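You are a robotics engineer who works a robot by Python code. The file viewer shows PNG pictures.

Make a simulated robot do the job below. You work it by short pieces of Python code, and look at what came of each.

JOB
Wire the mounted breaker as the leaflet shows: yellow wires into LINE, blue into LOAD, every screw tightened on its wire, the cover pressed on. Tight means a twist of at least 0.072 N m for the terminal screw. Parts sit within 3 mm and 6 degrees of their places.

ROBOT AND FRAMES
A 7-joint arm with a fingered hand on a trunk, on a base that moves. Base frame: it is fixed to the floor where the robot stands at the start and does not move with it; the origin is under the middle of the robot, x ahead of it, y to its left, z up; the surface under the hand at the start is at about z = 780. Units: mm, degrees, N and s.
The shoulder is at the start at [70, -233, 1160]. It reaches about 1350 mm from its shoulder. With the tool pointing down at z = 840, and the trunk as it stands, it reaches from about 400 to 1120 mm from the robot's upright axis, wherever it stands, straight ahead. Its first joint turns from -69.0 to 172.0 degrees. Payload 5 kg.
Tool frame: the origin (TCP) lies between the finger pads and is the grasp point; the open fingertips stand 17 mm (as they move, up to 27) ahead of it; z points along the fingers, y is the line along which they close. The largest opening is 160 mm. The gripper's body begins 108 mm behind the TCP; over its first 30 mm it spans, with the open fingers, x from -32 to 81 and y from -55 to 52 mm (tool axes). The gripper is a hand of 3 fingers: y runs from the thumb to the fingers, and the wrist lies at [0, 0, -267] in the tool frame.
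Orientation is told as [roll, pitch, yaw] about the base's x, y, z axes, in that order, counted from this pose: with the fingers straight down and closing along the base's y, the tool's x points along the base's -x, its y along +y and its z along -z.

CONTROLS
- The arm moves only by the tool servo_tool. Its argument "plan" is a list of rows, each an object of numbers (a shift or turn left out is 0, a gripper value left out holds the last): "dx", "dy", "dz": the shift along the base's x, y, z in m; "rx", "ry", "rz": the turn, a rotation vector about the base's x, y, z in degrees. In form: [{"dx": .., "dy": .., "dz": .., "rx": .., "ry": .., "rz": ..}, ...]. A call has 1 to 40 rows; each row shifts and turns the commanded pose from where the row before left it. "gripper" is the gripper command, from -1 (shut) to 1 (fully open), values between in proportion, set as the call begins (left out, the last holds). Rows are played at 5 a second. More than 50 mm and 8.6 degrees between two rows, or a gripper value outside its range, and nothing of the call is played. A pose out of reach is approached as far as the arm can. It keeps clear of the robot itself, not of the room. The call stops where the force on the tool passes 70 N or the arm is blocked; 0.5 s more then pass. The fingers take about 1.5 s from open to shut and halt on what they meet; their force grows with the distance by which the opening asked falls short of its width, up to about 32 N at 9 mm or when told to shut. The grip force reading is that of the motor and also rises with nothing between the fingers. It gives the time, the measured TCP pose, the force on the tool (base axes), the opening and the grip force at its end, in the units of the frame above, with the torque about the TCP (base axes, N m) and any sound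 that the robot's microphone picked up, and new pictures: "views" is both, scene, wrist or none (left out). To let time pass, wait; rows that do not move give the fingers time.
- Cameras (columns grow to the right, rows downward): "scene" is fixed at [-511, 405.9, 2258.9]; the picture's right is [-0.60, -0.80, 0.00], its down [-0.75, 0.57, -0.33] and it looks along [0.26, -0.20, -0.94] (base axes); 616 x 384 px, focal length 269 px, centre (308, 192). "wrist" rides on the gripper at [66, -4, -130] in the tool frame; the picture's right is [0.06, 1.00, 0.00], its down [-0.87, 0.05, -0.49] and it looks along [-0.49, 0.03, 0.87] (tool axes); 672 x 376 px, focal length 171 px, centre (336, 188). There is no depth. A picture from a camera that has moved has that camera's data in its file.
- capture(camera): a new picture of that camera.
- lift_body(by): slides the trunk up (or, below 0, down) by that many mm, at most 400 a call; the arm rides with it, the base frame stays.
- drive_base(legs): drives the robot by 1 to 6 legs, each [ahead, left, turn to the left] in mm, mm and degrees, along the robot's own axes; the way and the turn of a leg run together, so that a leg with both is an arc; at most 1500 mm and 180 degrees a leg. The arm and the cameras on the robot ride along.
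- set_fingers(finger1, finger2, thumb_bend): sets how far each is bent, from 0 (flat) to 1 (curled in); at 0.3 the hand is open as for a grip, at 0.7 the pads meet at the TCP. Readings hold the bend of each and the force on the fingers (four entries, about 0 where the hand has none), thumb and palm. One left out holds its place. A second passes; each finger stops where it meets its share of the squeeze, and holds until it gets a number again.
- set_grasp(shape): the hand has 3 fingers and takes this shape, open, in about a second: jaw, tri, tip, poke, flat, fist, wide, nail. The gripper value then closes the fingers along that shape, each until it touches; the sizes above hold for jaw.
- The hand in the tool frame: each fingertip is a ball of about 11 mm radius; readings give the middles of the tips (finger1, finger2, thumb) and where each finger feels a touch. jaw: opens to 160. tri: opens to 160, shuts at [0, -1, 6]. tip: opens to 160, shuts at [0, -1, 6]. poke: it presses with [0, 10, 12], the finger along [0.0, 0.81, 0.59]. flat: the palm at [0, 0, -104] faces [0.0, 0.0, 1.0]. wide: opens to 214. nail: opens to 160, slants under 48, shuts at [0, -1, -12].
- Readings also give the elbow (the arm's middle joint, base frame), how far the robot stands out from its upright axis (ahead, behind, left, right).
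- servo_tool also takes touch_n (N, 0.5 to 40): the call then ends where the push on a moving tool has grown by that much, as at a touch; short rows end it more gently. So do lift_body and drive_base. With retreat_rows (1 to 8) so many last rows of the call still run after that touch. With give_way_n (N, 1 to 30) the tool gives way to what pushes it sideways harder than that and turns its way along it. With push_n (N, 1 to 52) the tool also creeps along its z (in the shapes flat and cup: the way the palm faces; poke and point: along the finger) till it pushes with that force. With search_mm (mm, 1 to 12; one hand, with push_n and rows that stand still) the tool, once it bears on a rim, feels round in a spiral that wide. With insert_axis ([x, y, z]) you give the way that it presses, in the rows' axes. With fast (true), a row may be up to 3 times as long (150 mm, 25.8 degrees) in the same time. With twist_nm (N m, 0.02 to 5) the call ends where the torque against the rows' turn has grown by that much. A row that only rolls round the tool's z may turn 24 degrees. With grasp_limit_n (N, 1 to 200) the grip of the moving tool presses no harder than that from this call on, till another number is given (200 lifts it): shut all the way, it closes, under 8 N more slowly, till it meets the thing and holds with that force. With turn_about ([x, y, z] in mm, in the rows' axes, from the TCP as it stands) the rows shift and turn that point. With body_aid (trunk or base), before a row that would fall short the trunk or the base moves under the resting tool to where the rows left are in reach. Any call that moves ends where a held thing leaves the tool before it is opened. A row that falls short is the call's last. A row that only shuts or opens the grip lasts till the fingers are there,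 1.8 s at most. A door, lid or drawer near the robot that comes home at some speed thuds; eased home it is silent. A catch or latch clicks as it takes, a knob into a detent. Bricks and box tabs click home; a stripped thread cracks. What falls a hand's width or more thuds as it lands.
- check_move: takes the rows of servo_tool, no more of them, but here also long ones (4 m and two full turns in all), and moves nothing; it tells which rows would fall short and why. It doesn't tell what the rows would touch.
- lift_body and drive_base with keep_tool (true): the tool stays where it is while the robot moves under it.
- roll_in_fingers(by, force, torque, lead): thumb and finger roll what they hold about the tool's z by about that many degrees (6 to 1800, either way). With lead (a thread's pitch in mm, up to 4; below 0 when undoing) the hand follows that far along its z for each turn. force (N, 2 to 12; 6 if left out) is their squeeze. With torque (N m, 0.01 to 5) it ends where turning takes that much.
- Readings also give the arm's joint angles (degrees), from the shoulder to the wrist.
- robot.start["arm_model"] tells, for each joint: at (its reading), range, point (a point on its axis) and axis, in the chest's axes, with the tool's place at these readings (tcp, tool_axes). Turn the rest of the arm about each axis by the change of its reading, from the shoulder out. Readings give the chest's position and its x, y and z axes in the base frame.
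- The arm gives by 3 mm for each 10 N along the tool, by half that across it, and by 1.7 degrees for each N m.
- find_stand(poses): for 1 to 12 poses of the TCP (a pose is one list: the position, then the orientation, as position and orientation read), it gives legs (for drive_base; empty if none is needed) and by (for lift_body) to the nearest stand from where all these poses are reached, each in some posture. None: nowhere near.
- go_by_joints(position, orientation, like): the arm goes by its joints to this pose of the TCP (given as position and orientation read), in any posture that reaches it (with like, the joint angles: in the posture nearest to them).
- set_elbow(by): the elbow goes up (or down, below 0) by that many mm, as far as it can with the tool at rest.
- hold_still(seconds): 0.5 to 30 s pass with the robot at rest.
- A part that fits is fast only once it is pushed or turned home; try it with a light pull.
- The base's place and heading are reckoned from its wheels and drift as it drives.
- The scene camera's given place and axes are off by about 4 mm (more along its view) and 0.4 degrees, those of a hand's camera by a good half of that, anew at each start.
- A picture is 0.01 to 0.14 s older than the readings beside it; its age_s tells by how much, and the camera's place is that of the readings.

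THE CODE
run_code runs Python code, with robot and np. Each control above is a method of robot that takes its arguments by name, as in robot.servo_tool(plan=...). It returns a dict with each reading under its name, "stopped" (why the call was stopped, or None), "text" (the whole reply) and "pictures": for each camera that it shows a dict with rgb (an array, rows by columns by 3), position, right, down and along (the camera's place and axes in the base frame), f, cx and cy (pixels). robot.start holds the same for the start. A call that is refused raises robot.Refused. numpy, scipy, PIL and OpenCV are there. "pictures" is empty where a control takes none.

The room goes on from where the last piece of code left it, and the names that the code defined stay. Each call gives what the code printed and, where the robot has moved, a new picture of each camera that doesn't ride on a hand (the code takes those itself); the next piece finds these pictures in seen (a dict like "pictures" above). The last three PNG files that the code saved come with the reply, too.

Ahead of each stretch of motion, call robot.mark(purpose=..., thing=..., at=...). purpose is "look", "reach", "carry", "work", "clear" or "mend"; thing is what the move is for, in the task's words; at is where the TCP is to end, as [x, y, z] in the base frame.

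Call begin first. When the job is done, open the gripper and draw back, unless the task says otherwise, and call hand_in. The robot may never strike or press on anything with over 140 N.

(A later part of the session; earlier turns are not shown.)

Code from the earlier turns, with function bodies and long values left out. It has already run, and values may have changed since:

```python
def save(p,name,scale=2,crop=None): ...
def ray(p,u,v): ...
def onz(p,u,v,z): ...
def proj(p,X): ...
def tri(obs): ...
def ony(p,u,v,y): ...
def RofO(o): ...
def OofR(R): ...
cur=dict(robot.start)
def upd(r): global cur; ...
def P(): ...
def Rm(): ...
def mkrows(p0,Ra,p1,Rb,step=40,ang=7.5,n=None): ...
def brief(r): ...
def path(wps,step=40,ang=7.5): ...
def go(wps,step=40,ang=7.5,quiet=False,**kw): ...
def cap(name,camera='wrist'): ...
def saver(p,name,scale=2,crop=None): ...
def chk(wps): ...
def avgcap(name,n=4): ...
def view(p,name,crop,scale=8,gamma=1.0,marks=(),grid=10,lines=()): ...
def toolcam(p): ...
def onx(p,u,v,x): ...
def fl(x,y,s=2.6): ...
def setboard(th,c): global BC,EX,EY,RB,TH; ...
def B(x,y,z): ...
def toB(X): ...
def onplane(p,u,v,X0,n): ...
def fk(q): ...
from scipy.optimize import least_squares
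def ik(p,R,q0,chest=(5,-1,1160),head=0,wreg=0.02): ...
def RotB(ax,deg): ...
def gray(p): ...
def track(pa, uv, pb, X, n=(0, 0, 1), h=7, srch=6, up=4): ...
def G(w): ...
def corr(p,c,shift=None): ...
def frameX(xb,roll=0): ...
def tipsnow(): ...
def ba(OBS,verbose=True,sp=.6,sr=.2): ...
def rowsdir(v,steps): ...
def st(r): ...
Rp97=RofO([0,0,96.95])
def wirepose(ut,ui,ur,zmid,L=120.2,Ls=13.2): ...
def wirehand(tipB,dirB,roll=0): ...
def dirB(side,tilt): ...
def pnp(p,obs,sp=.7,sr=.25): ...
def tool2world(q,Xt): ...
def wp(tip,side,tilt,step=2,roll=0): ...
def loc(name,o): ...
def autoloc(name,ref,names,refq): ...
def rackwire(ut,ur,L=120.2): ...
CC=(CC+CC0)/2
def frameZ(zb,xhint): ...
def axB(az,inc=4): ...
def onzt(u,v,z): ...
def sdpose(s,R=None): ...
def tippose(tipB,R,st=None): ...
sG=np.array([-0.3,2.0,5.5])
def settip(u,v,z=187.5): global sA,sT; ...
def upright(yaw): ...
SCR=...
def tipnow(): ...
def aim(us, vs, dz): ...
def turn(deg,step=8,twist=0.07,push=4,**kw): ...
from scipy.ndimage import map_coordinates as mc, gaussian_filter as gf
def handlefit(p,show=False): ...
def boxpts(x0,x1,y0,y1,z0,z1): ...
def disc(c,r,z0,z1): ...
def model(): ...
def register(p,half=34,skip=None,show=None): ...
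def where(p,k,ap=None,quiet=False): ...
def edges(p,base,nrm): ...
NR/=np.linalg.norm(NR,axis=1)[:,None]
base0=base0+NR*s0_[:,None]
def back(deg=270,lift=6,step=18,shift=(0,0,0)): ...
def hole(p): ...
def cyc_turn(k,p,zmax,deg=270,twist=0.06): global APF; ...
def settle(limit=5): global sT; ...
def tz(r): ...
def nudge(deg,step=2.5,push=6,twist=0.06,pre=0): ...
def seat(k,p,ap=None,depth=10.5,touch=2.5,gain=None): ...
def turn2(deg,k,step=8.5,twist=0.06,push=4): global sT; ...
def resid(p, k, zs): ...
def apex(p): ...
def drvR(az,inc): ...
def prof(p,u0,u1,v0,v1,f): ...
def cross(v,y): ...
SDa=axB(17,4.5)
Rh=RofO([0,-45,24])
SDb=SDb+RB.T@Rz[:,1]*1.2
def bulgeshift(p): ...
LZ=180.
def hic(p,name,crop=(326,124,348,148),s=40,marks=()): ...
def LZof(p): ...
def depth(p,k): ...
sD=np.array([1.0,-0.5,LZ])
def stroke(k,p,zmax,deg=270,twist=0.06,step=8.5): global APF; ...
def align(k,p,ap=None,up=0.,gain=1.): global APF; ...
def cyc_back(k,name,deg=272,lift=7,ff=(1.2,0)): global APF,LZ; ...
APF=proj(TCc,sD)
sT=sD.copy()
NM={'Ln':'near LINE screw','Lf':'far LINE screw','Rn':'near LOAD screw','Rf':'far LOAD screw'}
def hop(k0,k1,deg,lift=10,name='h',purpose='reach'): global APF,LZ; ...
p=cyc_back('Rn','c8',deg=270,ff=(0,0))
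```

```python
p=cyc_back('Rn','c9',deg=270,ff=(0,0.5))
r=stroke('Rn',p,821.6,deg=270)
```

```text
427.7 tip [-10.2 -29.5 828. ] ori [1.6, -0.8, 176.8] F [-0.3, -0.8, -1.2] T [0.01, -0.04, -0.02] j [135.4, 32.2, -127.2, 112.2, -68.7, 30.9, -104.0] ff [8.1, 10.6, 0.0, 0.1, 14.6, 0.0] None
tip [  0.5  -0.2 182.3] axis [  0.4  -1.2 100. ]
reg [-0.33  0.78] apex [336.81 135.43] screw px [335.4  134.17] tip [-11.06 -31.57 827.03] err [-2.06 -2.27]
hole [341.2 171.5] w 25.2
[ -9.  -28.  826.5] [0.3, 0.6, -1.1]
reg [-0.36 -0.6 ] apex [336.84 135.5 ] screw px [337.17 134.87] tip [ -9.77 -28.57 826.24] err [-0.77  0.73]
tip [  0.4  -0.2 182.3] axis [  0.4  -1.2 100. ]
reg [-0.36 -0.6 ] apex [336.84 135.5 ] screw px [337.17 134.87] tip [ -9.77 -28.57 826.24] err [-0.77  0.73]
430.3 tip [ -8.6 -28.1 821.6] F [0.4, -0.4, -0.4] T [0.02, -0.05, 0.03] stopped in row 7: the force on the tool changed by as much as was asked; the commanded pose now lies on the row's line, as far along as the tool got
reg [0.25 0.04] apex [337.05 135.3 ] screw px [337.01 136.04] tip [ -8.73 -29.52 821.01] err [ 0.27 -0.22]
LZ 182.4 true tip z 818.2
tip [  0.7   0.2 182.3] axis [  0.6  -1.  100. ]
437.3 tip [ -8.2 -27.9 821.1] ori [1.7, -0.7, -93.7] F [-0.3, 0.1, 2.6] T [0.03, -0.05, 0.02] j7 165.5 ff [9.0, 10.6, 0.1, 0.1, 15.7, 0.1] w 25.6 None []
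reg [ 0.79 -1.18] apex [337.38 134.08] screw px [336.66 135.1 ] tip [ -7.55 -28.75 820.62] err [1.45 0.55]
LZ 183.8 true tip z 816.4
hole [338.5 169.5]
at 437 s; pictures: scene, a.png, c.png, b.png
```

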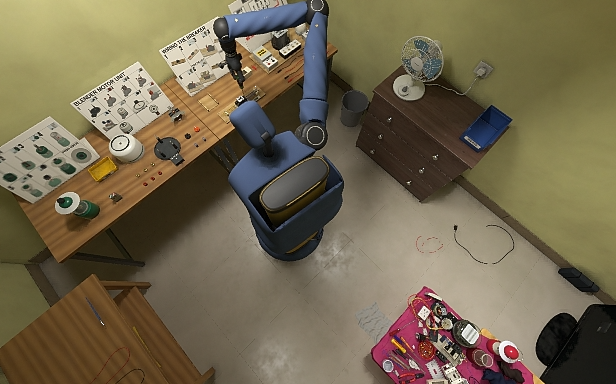

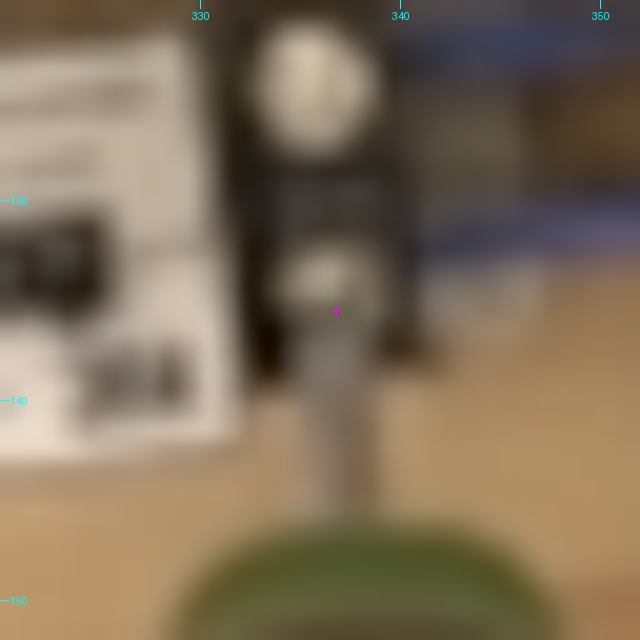

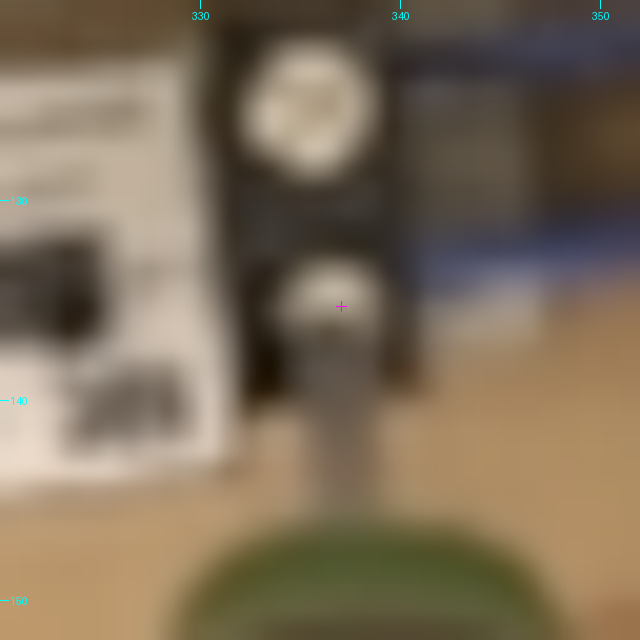

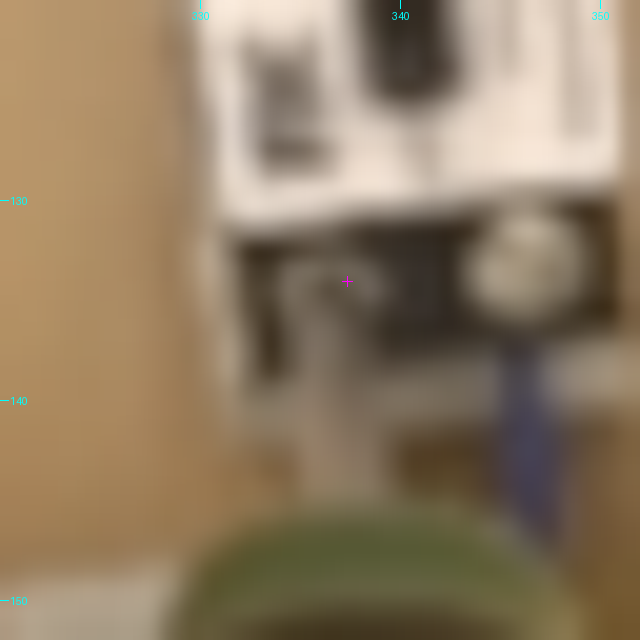

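```python
p=cyc_back('Rn','c10',deg=270,ff=(0.5,0.8))
r=stroke('Rn',p,820.8,deg=270,step=7,twist=0.09)
```

```text
441.4 tip [ -9.6 -26.1 827. ] ori [1.4, -1.1, 176.5] F [0.0, 0.7, -0.2] T [-0.01, -0.02, -0.01] j [135.3, 31.8, -127.3, 111.8, -68.4, 31.3, -103.7] ff [8.4, 10.5, 0.0, 0.0, 14.8, 0.0] None
tip [  1.   -1.  182.7] axis [  0.7  -1.7 100. ]
reg [-0.21 -0.15] apex [336.39 135.04] screw px [337.64 134.3 ] tip [ -9.55 -26.9  827.14] err [-0.55  2.4 ]
hole [341.6 171.3] w 25.5
[ -7.8 -27.3 825.6] [0.7, -0.1, -0.3]
reg [ 1.27 -0.53] apex [336.32 135.01] screw px [336.92 135.  ] tip [ -8.62 -28.23 826.18] err [0.38 1.07]
tip [  1.1  -1.1 182.7] axis [  0.8  -1.8 100. ]
reg [ 1.27 -0.53] apex [336.32 135.01] screw px [336.92 135.  ] tip [ -8.62 -28.23 826.18] err [0.38 1.07]
443.9 tip [ -7.6 -27.6 820.5] F [0.4, 0.1, -0.8] T [-0.04, 0.02, 0.02] stopped in row 7: the force on the tool changed by as much as was asked; the commanded pose now lies on the row's line, as far along as the tool got
reg [0.46 0.06] apex [336.85 135.03] screw px [336.62 135.78] tip [ -8.9  -29.85 820.5 ] err [ 0.1  -0.55]
LZ 182.5 true tip z 817.6
tip [  1.1  -0.2 182.7] axis [  0.8  -1.2 100. ]
452.4 tip [ -8.4 -29.2 820. ] ori [1.2, -0.7, -77.8] F [0.8, -0.2, -1.2] T [0.01, -0.01, 0.05] j7 149.0 ff [9.8, 8.9, 0.1, 0.1, 14.6, 0.0] w 25.5 stopped in row 38: the torque grew by the amount asked; the commanded pose is now the measured one []
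reg [ 0.23 -0.17] apex [337.38 133.33] screw px [335.96 134.85] tip [ -6.61 -27.4  820.23] err [2.39 1.9 ]
LZ 181.7 true tip z 818.0
hole [344.6 171.8]
at 452 s; pictures: scene, a.png, c.png, b.png
```

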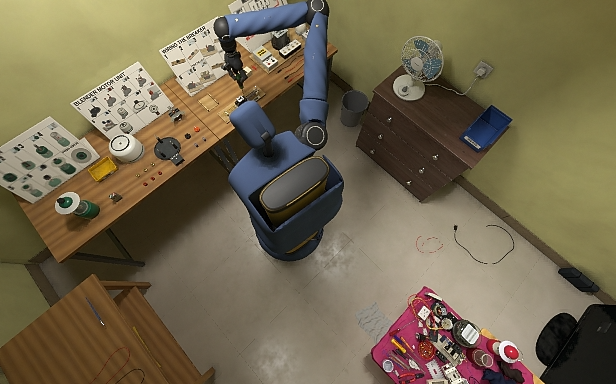

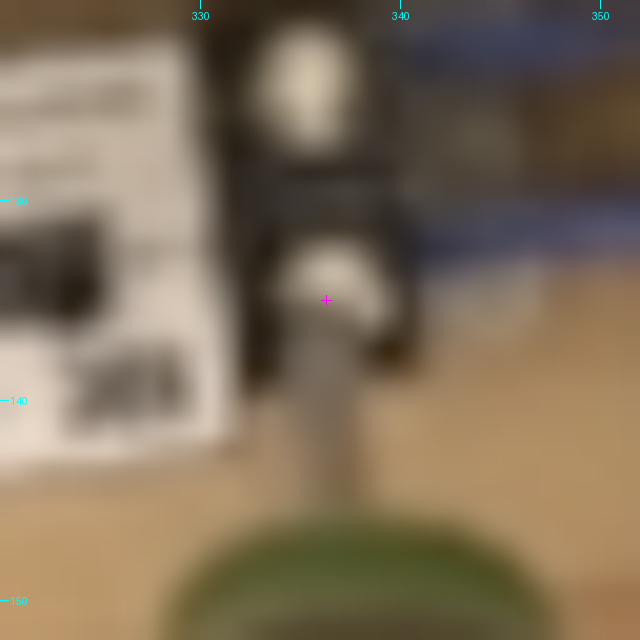

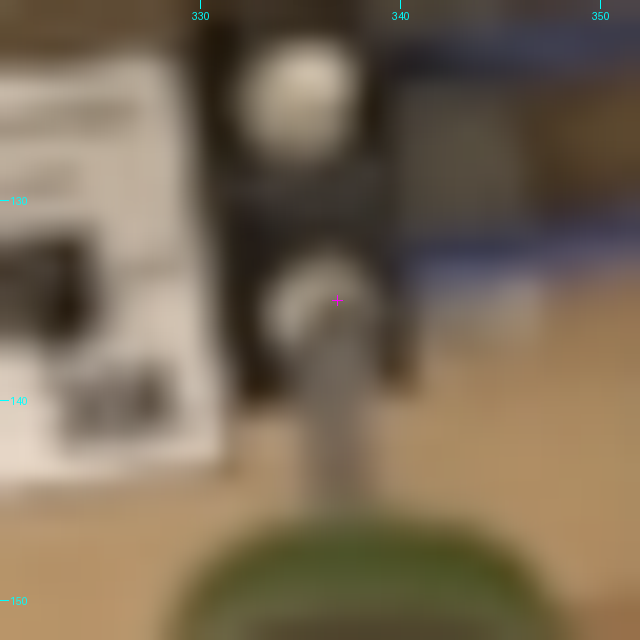

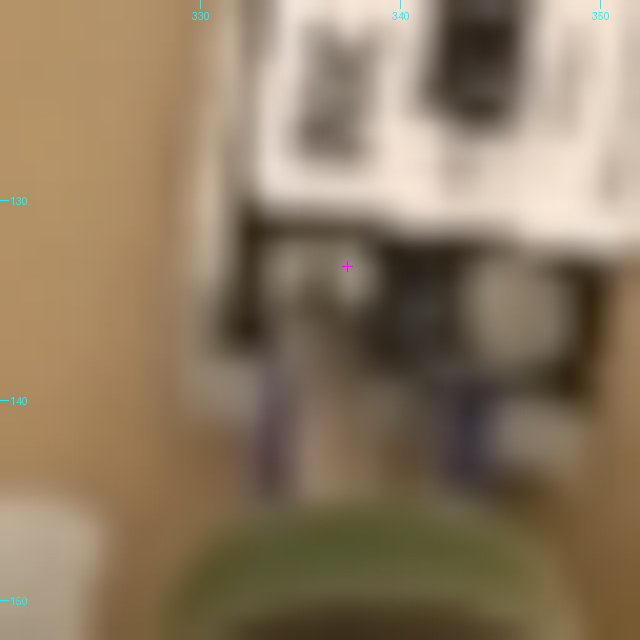

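```python
r=nudge(14,step=3.5,push=6,twist=0.12,pre=2);print(r['grip_width'],r['finger forces'],r['joint angles'])
```

```text
454.6 yaw -91.5 z 819.7 F [0.6, -0.6, 3.6] T [0.02, -0.01, 0.15] None []
25.6 [10.7, 9.5, 0.0, 0.0, 16.0, 0.0] [121.3, 39.3, -106.2, 113.0, -85.0, 21.7, 162.7]
at 455 s; pictures: scene
```

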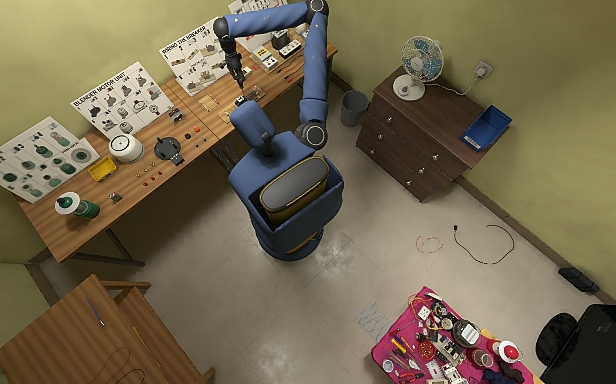

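```python
sA=(sD-sG)/np.linalg.norm(sD-sG);X0=tipnow()
W=[tippose([X0[0],X0[1],832],RotB([0,0,1],2)@Rm(),6),tippose([-11,-28,866],upright(-70),20),tippose([-11,28,866],upright(-10),25),tippose([-9,29.3,840],upright(10.9),15),tippose([-9,29.3,831],upright(10.9),6)]
robot.mark(purpose='reach',thing='near LINE screw',at=[float(x) for x in W[-1][0]])
chk(W)
r=go(W,ang=8.4);print(tipnow(),r['joint angles'])
p=avgcap('k1',6);LZ=LZof(p);sD[2]=LZ;APF=apex(p);settip(*APF,LZ);where(p,'Ln');print(hole(p));view(p,'a.png',(318,118,354,154),24,0.7,marks=[APF])
```

```text
every row is in reach
fingertips at the last pose, as now bent (base frame): [[595.0, 92.0, 1006.0], [625.0, 99.0, 1006.0], [618.0, 53.0, 1007.0]]
t 458.8 pos [613.7, 74.1, 1011.3] ori [0.8, -0.7, 10.2] F [-0.3, 0.2, -0.6] T [-0.01, -0.02, 0.01] w 25.0 gf 17.8 stop None
[ -8.5  30.  828.7] [132.6, 31.3, -121.2, 113.5, -68.4, 29.2, 67.9]
tip [  3.8  -1.4 182.2] axis [  2.3  -1.9 100. ]
reg [-0.02  0.02] apex [336.29 133.48] screw px [336.63 133.87] tip [-10.54  28.44 829.35] err [-1.54 -0.86]
[341.6 171.5]
at 459 s; pictures: scene, a.png
```

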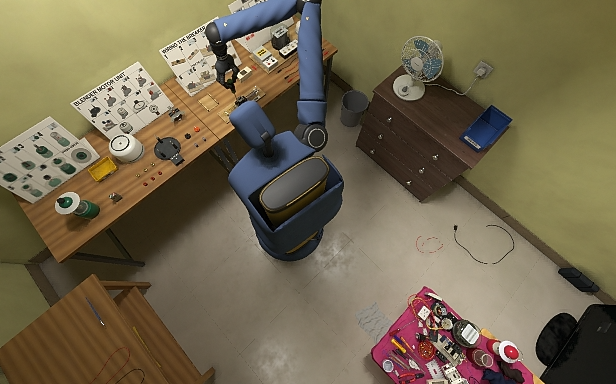

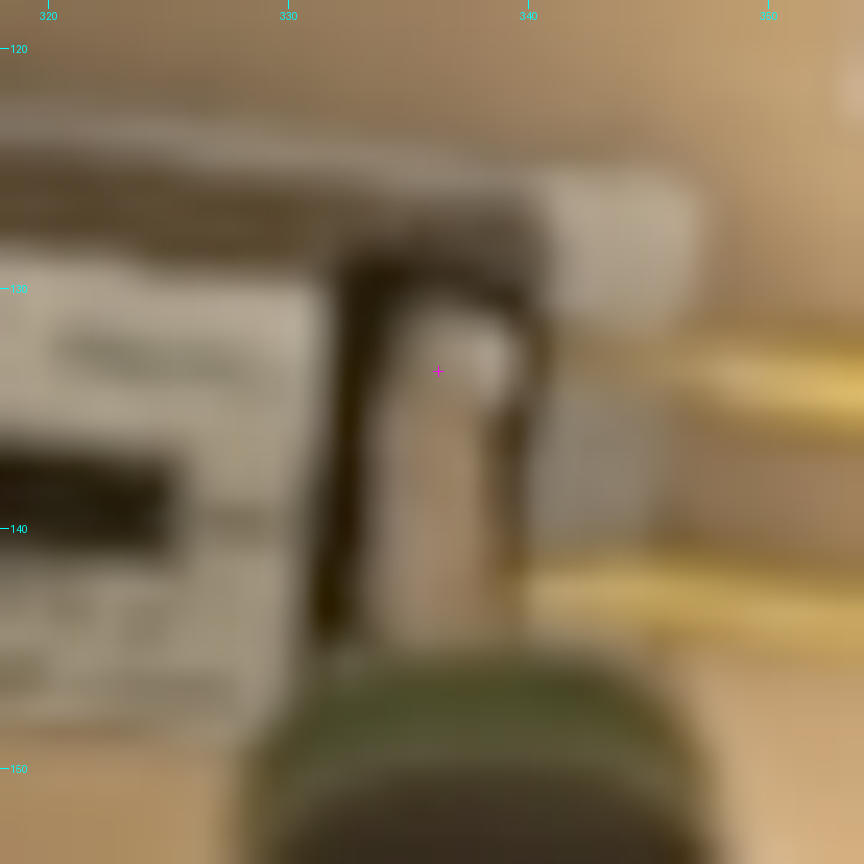

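```python
sD[:2]=[3.0,-1.2]
robot.mark(purpose='work',thing='near LINE screw',at=[float(x) for x in P()-[0,0,8]])
y0=cur['orientation'][2]
r=stroke('Ln',p,821.2,deg=90,step=3,twist=0.10);print('turned',y0-r['orientation'][2])
```

```text
[-10.4  30.2 829.2] [0.2, 0.4, -1.3]
reg [ 1.11 -0.13] apex [336.21 133.57] screw px [336.27 133.39] tip [ -9.45  29.1  828.83] err [-0.45 -0.2 ]
tip [  3.7  -1.5 182.2] axis [  2.2  -2.  100. ]
reg [ 1.11 -0.13] apex [336.21 133.57] screw px [336.27 133.39] tip [ -9.45  29.1  828.83] err [-0.45 -0.2 ]
461.5 tip [ -9.6  29.5 820.6] F [-0.9, -1.1, -1.5] T [0.0, 0.02, 0.01] stopped in row 9: the force on the tool changed by as much as was asked; the commanded pose now lies on the row's line, as far along as the tool got
reg [0.95 0.09] apex [336.88 132.88] screw px [336.31 133.87] tip [ -9.77  30.31 820.46] err [-0.77  1.01]
LZ 181.6 true tip z 818.1
tip [  4.9  -0.4 182.2] axis [ 3.  -1.3 99.9]
467.9 tip [-10.   30.5 819.9] ori [1.0, -0.4, -79.3] F [0.3, 0.2, 4.3] T [0.0, -0.03, 0.09] j7 156.7 ff [8.9, 10.7, 0.1, 0.0, 15.4, 0.0] w 25.0 None []
reg [0.37 0.45] apex [342.81 131.26] screw px [337.16 135.4 ] tip [  0.21  36.63 820.35] err [9.21 7.33]
LZ 182.7 true tip z 816.6
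hole [338.1 171.3]
turned 89.5
at 468 s; pictures: scene, a.png, c.png, b.png
```

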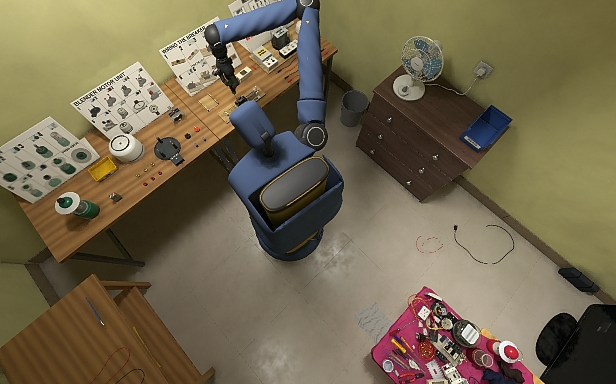

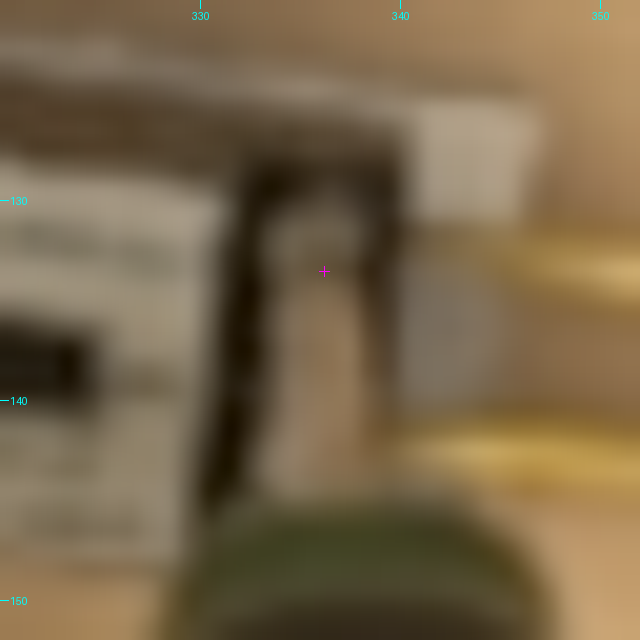

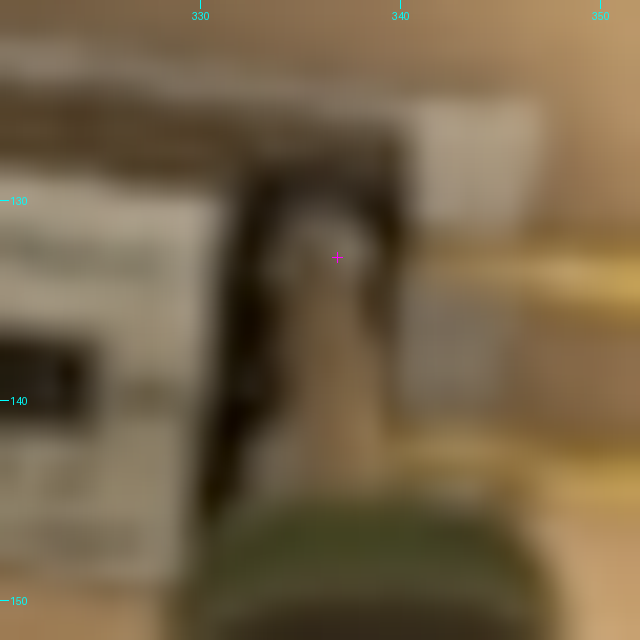

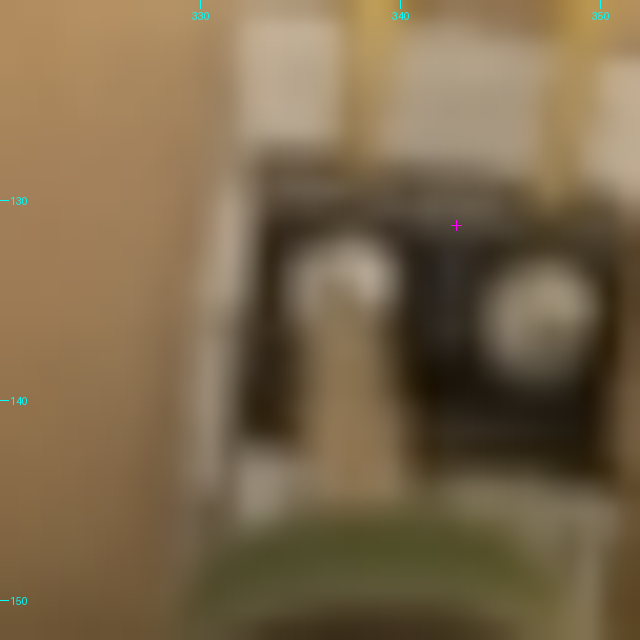

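```python
for i in range(4):
    r=upd(robot.hold_still(seconds=0.5));print(r['clock'],r['torque'],r.get('mean force'),r['orientation'],[l for l in r['text'].split('\n') if 'sound' in l or 'heard' in l])
p=avgcap('last',8);view(p,'a.png',(300,110,380,215),9,0.7)
print(robot.start.keys())
```

```text
468.4 [0.07, -0.07, 0.13] [0.12, 0.13, 4.51] [1.0, -0.4, -79.3] []
468.9 [0.02, -0.04, 0.04] [0.0, 0.87, 4.02] [1.0, -0.4, -79.3] []
469.4 [0.01, -0.03, 0.08] [0.08, -0.31, 4.36] [1.0, -0.4, -79.3] []
469.9 [0.0, -0.07, 0.1] [0.13, -0.31, 4.74] [1.0, -0.4, -79.3] []
dict_keys(['stopped', 'text', 'clock', 'position', 'orientation', 'force', 'torque', 'grip_width', 'gripper_force', 'shape', 'bend', 'finger forces', 'fingertips', 'joint angles', 'elbow', 'trunk travel left (down, up)', 'robot x, y, heading', 'stands out', 'chest position', 'chest axes', 'pictures', 'arm_model'])
at 470 s; pictures: scene, a.png
```

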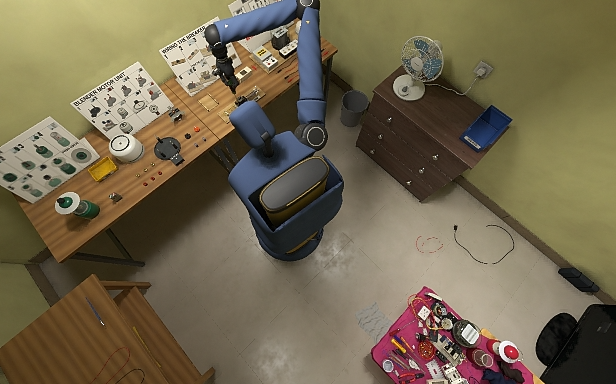

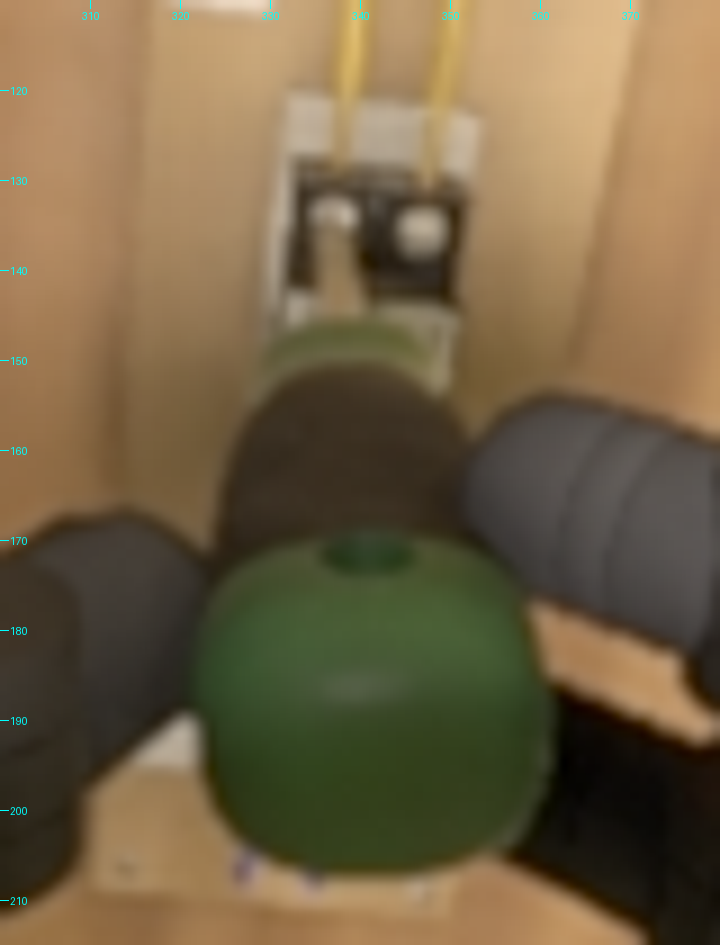

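```python
def bulgeshift(p):
    a=np.asarray(p['rgb'],float);ch=(a[...,1]-a[...,0])/(a[...,1]+a[...,0]+10)
    def sc(x):
        b=base0+x;i=b-NR*1.0;o=b+NR*1.0
        return np.sum(np.clip(mc(ch,[i[:,1]-.5,i[:,0]-.5],order=1)-mc(ch,[o[:,1]-.5,o[:,0]-.5],order=1),0,.15))
    x=np.array(max([(sc([i,j]),i,j) for i in np.arange(-1,3.3,.25) for j in np.arange(0,4.6,.25)])[1:])
    s,w_=edges(p,base0+x,NR);x=x+least_squares(lambda x:np.r_[(NR@x-s)*w_,x*.3],[0,0],loss='cauchy',f_scale=.25).x
    return x,None
p=hop('Ln','Lf',176.3,lift=9)
```

```text
473.2 tip [  7.1  32.5 829.6] ori [0.8, -0.8, 96.7] F [-0.6, -1.1, -0.6] T [0.0, 0.01, 0.0] j [135.2, 27.4, -127.2, 110.5, -63.2, 32.7, -19.0] [190.0, -160.0] ff [7.7, 10.1, 0.1, 0.0, 13.9, 0.0] None
tip [  2.4  -0.2 181.8] axis [  1.5  -1.2 100. ]
reg [0.33 0.01] apex [336.91 134.39] screw px [335.82 131.69] tip [  6.88  33.22 828.42] err [-2.12  3.92]
hole [341.2 171.7]
at 473 s; pictures: scene, a.png
```

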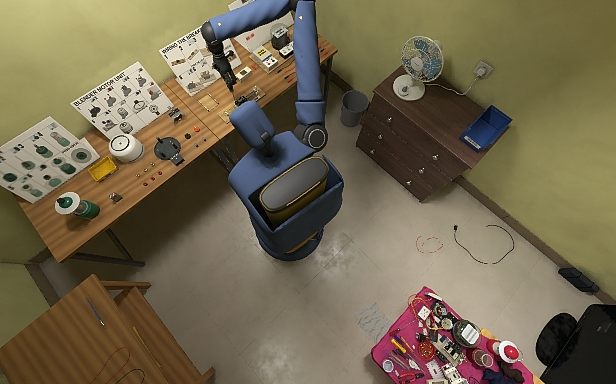

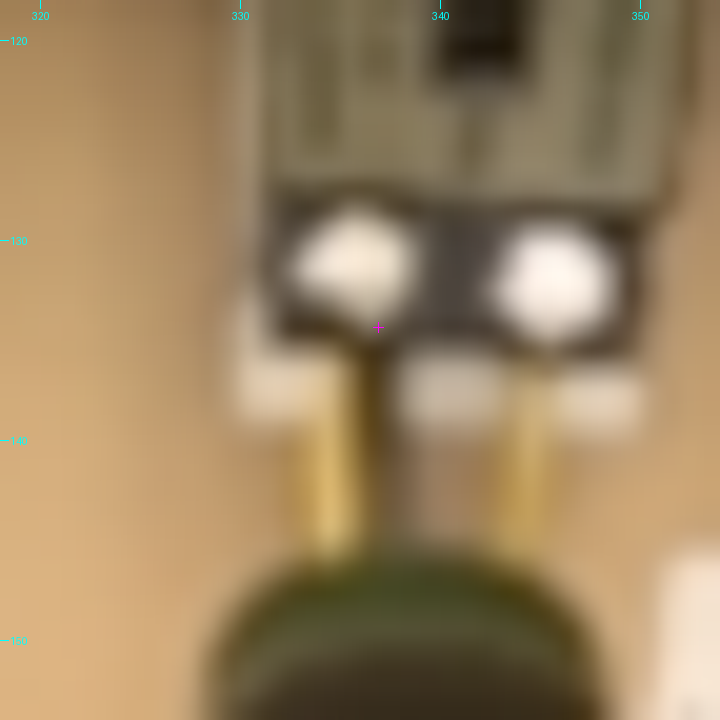

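```python
sD[:2]=[2.4,-0.4]
robot.mark(purpose='work',thing='far LINE screw',at=[float(x) for x in P()-[0,0,8]])
y0=cur['orientation'][2]
r=stroke('Lf',p,821.2,deg=140,step=3.5,twist=0.09);print('turned',y0-r['orientation'][2]);print(r['text'][-400:])
```

```text
[  9.   29.7 827.9] [0.0, -1.1, 0.5]
reg [ 0.7  -0.08] apex [336.94 134.4 ] screw px [337.18 133.69] tip [  9.4   30.07 827.23] err [0.4  0.77]
tip [  2.4  -0.1 181.8] axis [  1.5  -1.2 100. ]
reg [ 0.7  -0.08] apex [336.94 134.4 ] screw px [337.18 133.69] tip [  9.4   30.07 827.23] err [0.4  0.77]
476.1 tip [  7.6  28.9 821.3] F [-0.2, -0.1, -0.9] T [0.01, 0.03, 0.02] stopped in row 8: the force on the tool changed by as much as was asked; the commanded pose now lies on the row's line, as far along as the tool got
reg [ 0.3  -0.42] apex [336.88 134.04] screw px [336.6  135.01] tip [  8.52  28.3  822.11] err [-0.48 -1.  ]
LZ 182.0 true tip z 818.5
tip [  3.   -0.3 181.8] axis [  1.9  -1.3 100. ]
477.4 tip [  7.6  29.5 821.3] ori [1.0, -1.1, 88.4] F [-0.8, -0.6, -1.3] T [0.0, 0.0, 0.03] j7 -11.6 ff [8.2, 9.9, 0.0, 0.0, 14.3, 0.0] w 24.7 stopped in row 4: the torque grew by the amount asked; the commanded pose is now the measured one []
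reg [-0.09  0.08] apex [337.32 134.09] screw px [336.84 135.05] tip [  8.03  28.76 820.73] err [-0.97 -0.54]
LZ 182.5 true tip z 817.4
hole [341.1 171.4]
turned 8.299999999999997
low a turn about the tool's z of: [180.0, -160.0]
trunk travel left (down, up): [-542.0, 398.0]
robot x, y, heading: [-73.9, 217.2, -0.3]
stands out: [791.0, 280.0, 280.0, 574.0]
chest position: [-72.8, 211.5, 1151.2]
chest axes: [[1.0, -0.0009, -0.0044], [0.0009, 1.0, 0.0033], [0.0044, -0.0033, 1.0]]
stopped in row 4: the torque grew by the amount asked; the commanded pose is now the measured one
at 477 s; pictures: scene, a.png, c.png, b.png
```

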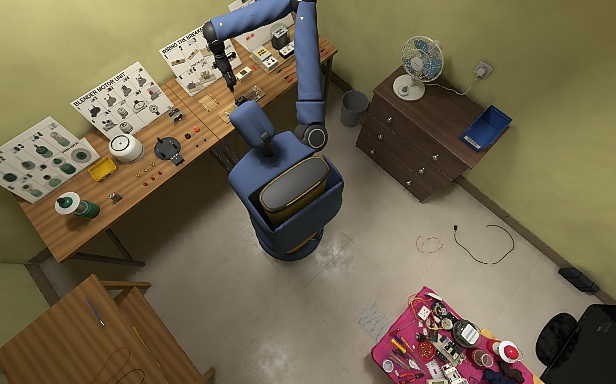

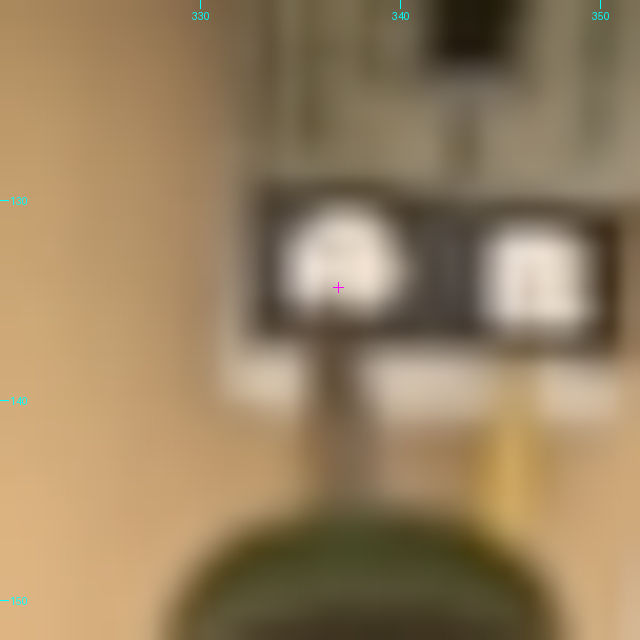

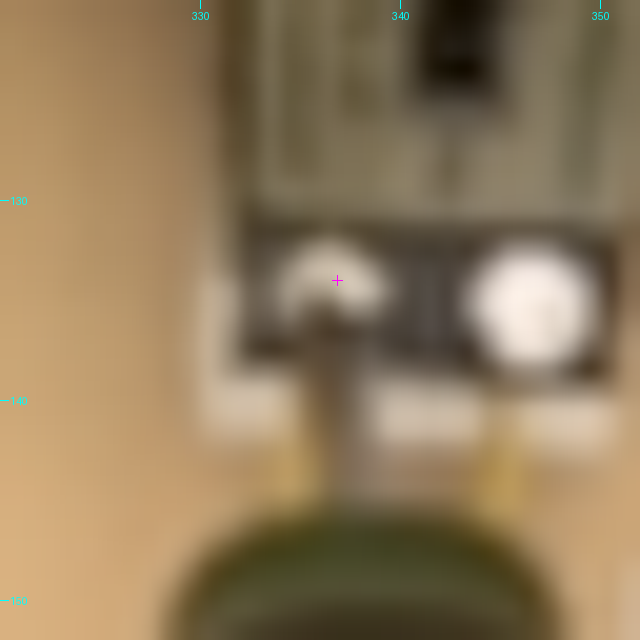

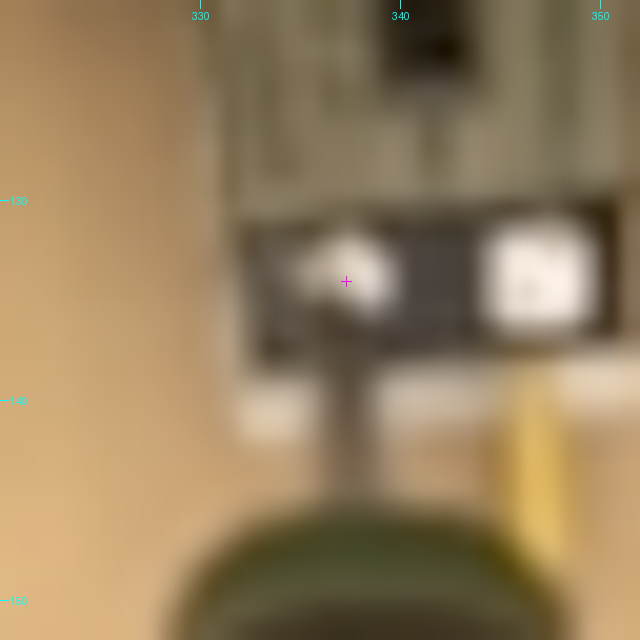

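```python
sT=np.array([2.7,-0.3,185.]);sA=(sT-sG)/np.linalg.norm(sT-sG);X0=tipnow();print(X0)
Rl=drvR(17,4.5);Wf=(B(*(SDb+26*SDa))-Rl@sG,Rl)
W1=[tippose([X0[0],X0[1],830],RotB([0,0,1],1.5)@Rm(),8),tippose([14,30,868],upright(75),20),tippose([42,-70,872],RofO([0,0,28])),tippose([52,-150,840],drvR(17,50)),tippose([56,-181,802],drvR(17,14))]
chk(W1+[Wf]);print(len(path(W1,40,6.5)))
robot.mark(purpose='carry',thing='screwdriver',at=[float(x) for x in Wf[0]])
r=go(W1,ang=6.5);print(tipnow(),r['finger forces'])
p=avgcap('d5',3);print(hole(p));saver(p,'a.png',3,(200,70,480,260))
```

```text
[  7.4  29.3 818.1]
every row is in reach
fingertips at the last pose, as now bent (base frame): [[532.0, -180.0, 781.0], [532.0, -178.0, 811.0], [549.0, -220.0, 796.0]]
26
t 483.8 pos [542.0, -200.1, 846.7] ori [0.2, -76.7, 24.3] F [-0.6, 0.1, -1.0] T [-0.01, 0.04, 0.02] w 24.8 gf 17.9 stop None
[  57.3 -181.5  801.5] [8.8, 8.9, 0.0, 0.0, 14.2, 0.0]
[344.  172.4]
at 484 s; pictures: scene, a.png
```

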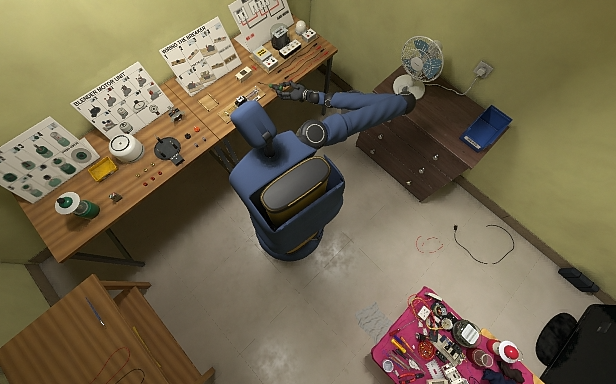

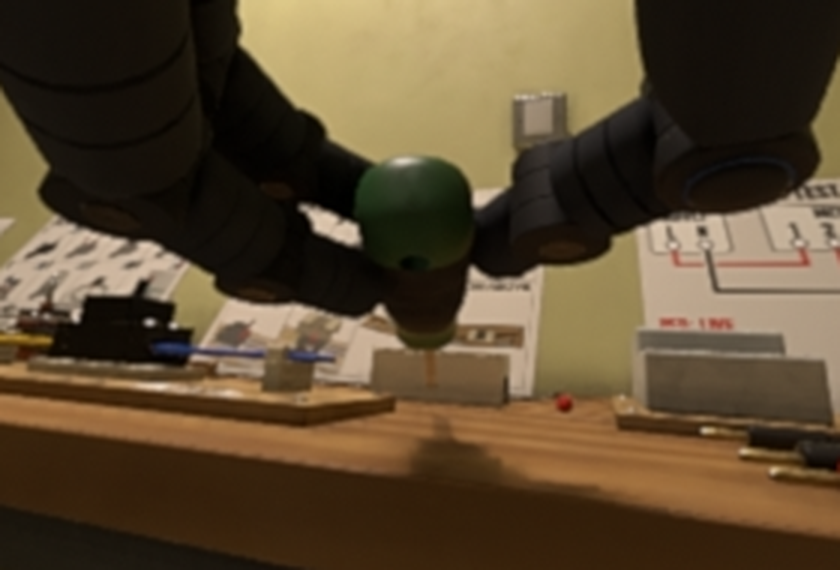

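```python
Wm=(Wf[0]+[0,0,9],drvR(17,6.5),12)
r=go([Wm,(Wf[0]-[0,0,3],Rl,2.5)],touch_n=3.0);print(toB(P()),tipnow(),r['finger forces'],r['touch'])
p=avgcap('d6',3);print(hole(p));view(p,'a.png',(280,130,410,240),6,0.6)
Prel,Rrel=P(),Rm()
if toB(P())[2]<799.5:
    robot.mark(purpose='clear',thing='screwdriver',at=[float(x) for x in B(*(SDb+[-12,0,55]))])
    r=upd(robot.servo_tool(plan=[{}],gripper=G(44)));st(r)
    p=avgcap('d7',3);print(hole(p));view(p,'b.png',(280,130,410,240),6,0.6)
```

```text
t 487.2 pos [535.8, -199.9, 796.9] ori [0.1, -86.4, 24.5] F [0.1, -1.3, 0.8] T [0.04, -0.04, -0.03] w 24.9 gf 18.0 stop stopped in row 9: the force on the tool changed by as much as was asked; the commanded pose now lies on the row's line, as far along as the tool got
[-119.9 -234.4  796.9] [  55.9 -178.8  782.6] [7.8, 10.5, 0.0, 0.0, 14.8, 0.1] [[11.4, 16.0, 5.3], [-11.5, 15.2, 5.0], [0.9, -12.3, 4.2]]
[342.  171.5]
489.0 [-119.6 -234.5  796.6] [-0.1, -86.2, 24.7] F [-0.21, 0.01, 0.19] ff [0.0, 0.0, 0.0, 0.0, 0.0, 0.0] tips [[15.7, 33.1, 5.8], [-14.8, 33.2, 7.0], [0.2, -33.8, 5.6]] touch None None
[343.4 170.8]
at 489 s; pictures: scene, a.png, b.png
```

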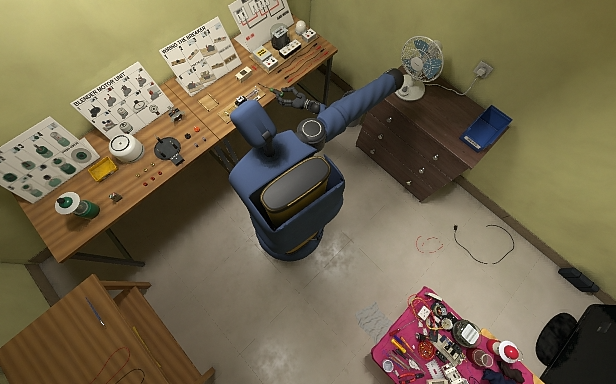

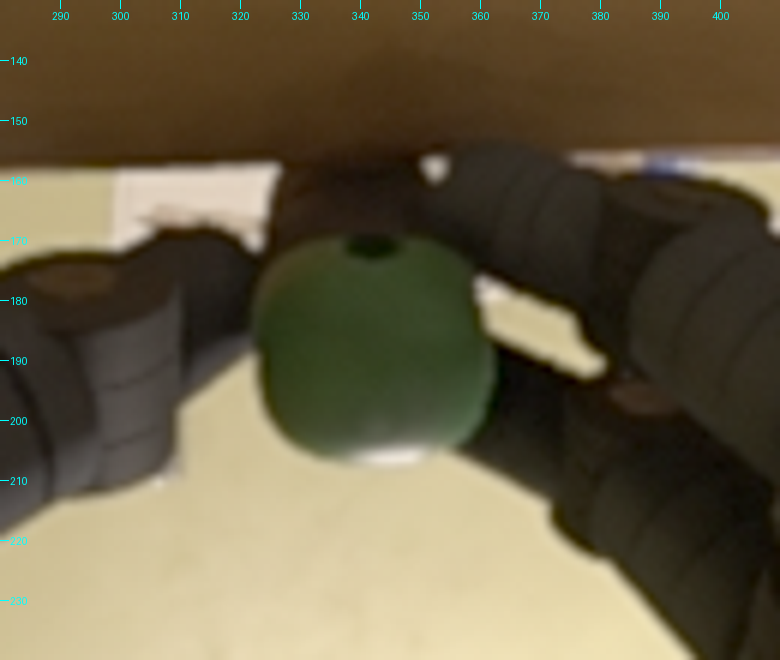

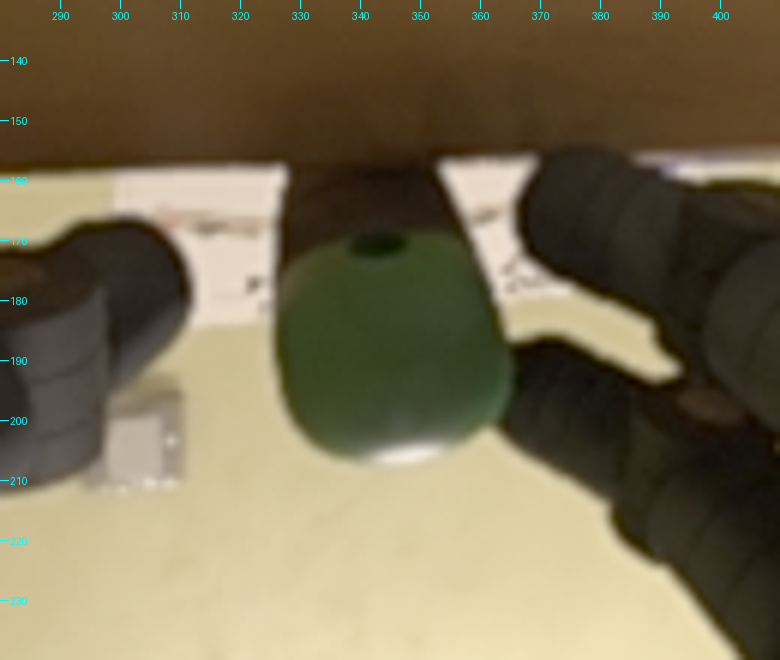

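```python
Rc=frameX(np.array([np.sin(np.radians(2.5)),-np.cos(np.radians(2.5)),0]));print(OofR(Rc))
Cc=np.array([160.8,-156,819.])
Wa=[(Prel-Rrel[:,2]*20+Rrel[:,1]*3+[0,0,14],Rrel,12),(B(*(SDb+[-12,0,58])),Rh,25)]
Wb=[(B(20,-190,915),RofO([0,-8,55])),(B(Cc[0]-10,Cc[1],895),Rc),(B(Cc[0],Cc[1],865),Rc,20)]
chk(Wa+Wb+[(B(Cc[0],Cc[1],813),Rc),(B(Cc[0],Cc[1],900),Rc),(B(0,0,900),Rp97),(B(0,0,822),Rp97)])
r=go(Wa,ang=8,gripper=G(56),grasp_limit_n=200)
p=avgcap('d8',3)
robot.mark(purpose='reach',thing='cover',at=[float(x) for x in B(Cc[0],Cc[1],813)])
r=go(Wb,ang=8,gripper=G(72));st(r);print(r['joint angles'])
p=avgcap('n1',6);q=corr(p,CC);view(q,'a.png',(270,90,410,230),8,0.8);view(q,'b.png',(0,0,672,376),2,0.8,grid=50)
```

```text
[ 0.   0.  99.5]
every row is in reach
fingertips at the last pose, as now bent (base frame): [[594.0, 27.0, 816.0], [590.0, 57.0, 815.0], [658.0, 50.0, 817.0]]
t 492.0 pos [503.7, -210.1, 855.2] ori [-0.1, -44.8, 24.0] F [0.5, 0.2, 0.4] T [0.01, -0.02, -0.05] w 55.5 gf 0.0 stop None
t 495.9 pos [805.5, -89.7, 866.8] ori [-0.1, -0.2, 99.4] F [0.8, 0.5, -0.7] T [0.0, 0.05, 0.0] w 71.1 gf 0.1 stop None
495.9 [ 161.1 -157.6  866.8] [-0.1, -0.2, 99.4] F [0.8, 0.5, -0.7] ff [0.0, 0.1, 0.0, 0.0, 0.1, 0.0] tips [[14.2, 45.5, 5.8], [-14.9, 46.2, 7.0], [-0.2, -46.3, 4.9]] touch None None
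[114.3, 33.8, -125.1, 84.7, -70.7, 21.6, -51.0]
at 496 s; pictures: scene, a.png, b.png
```

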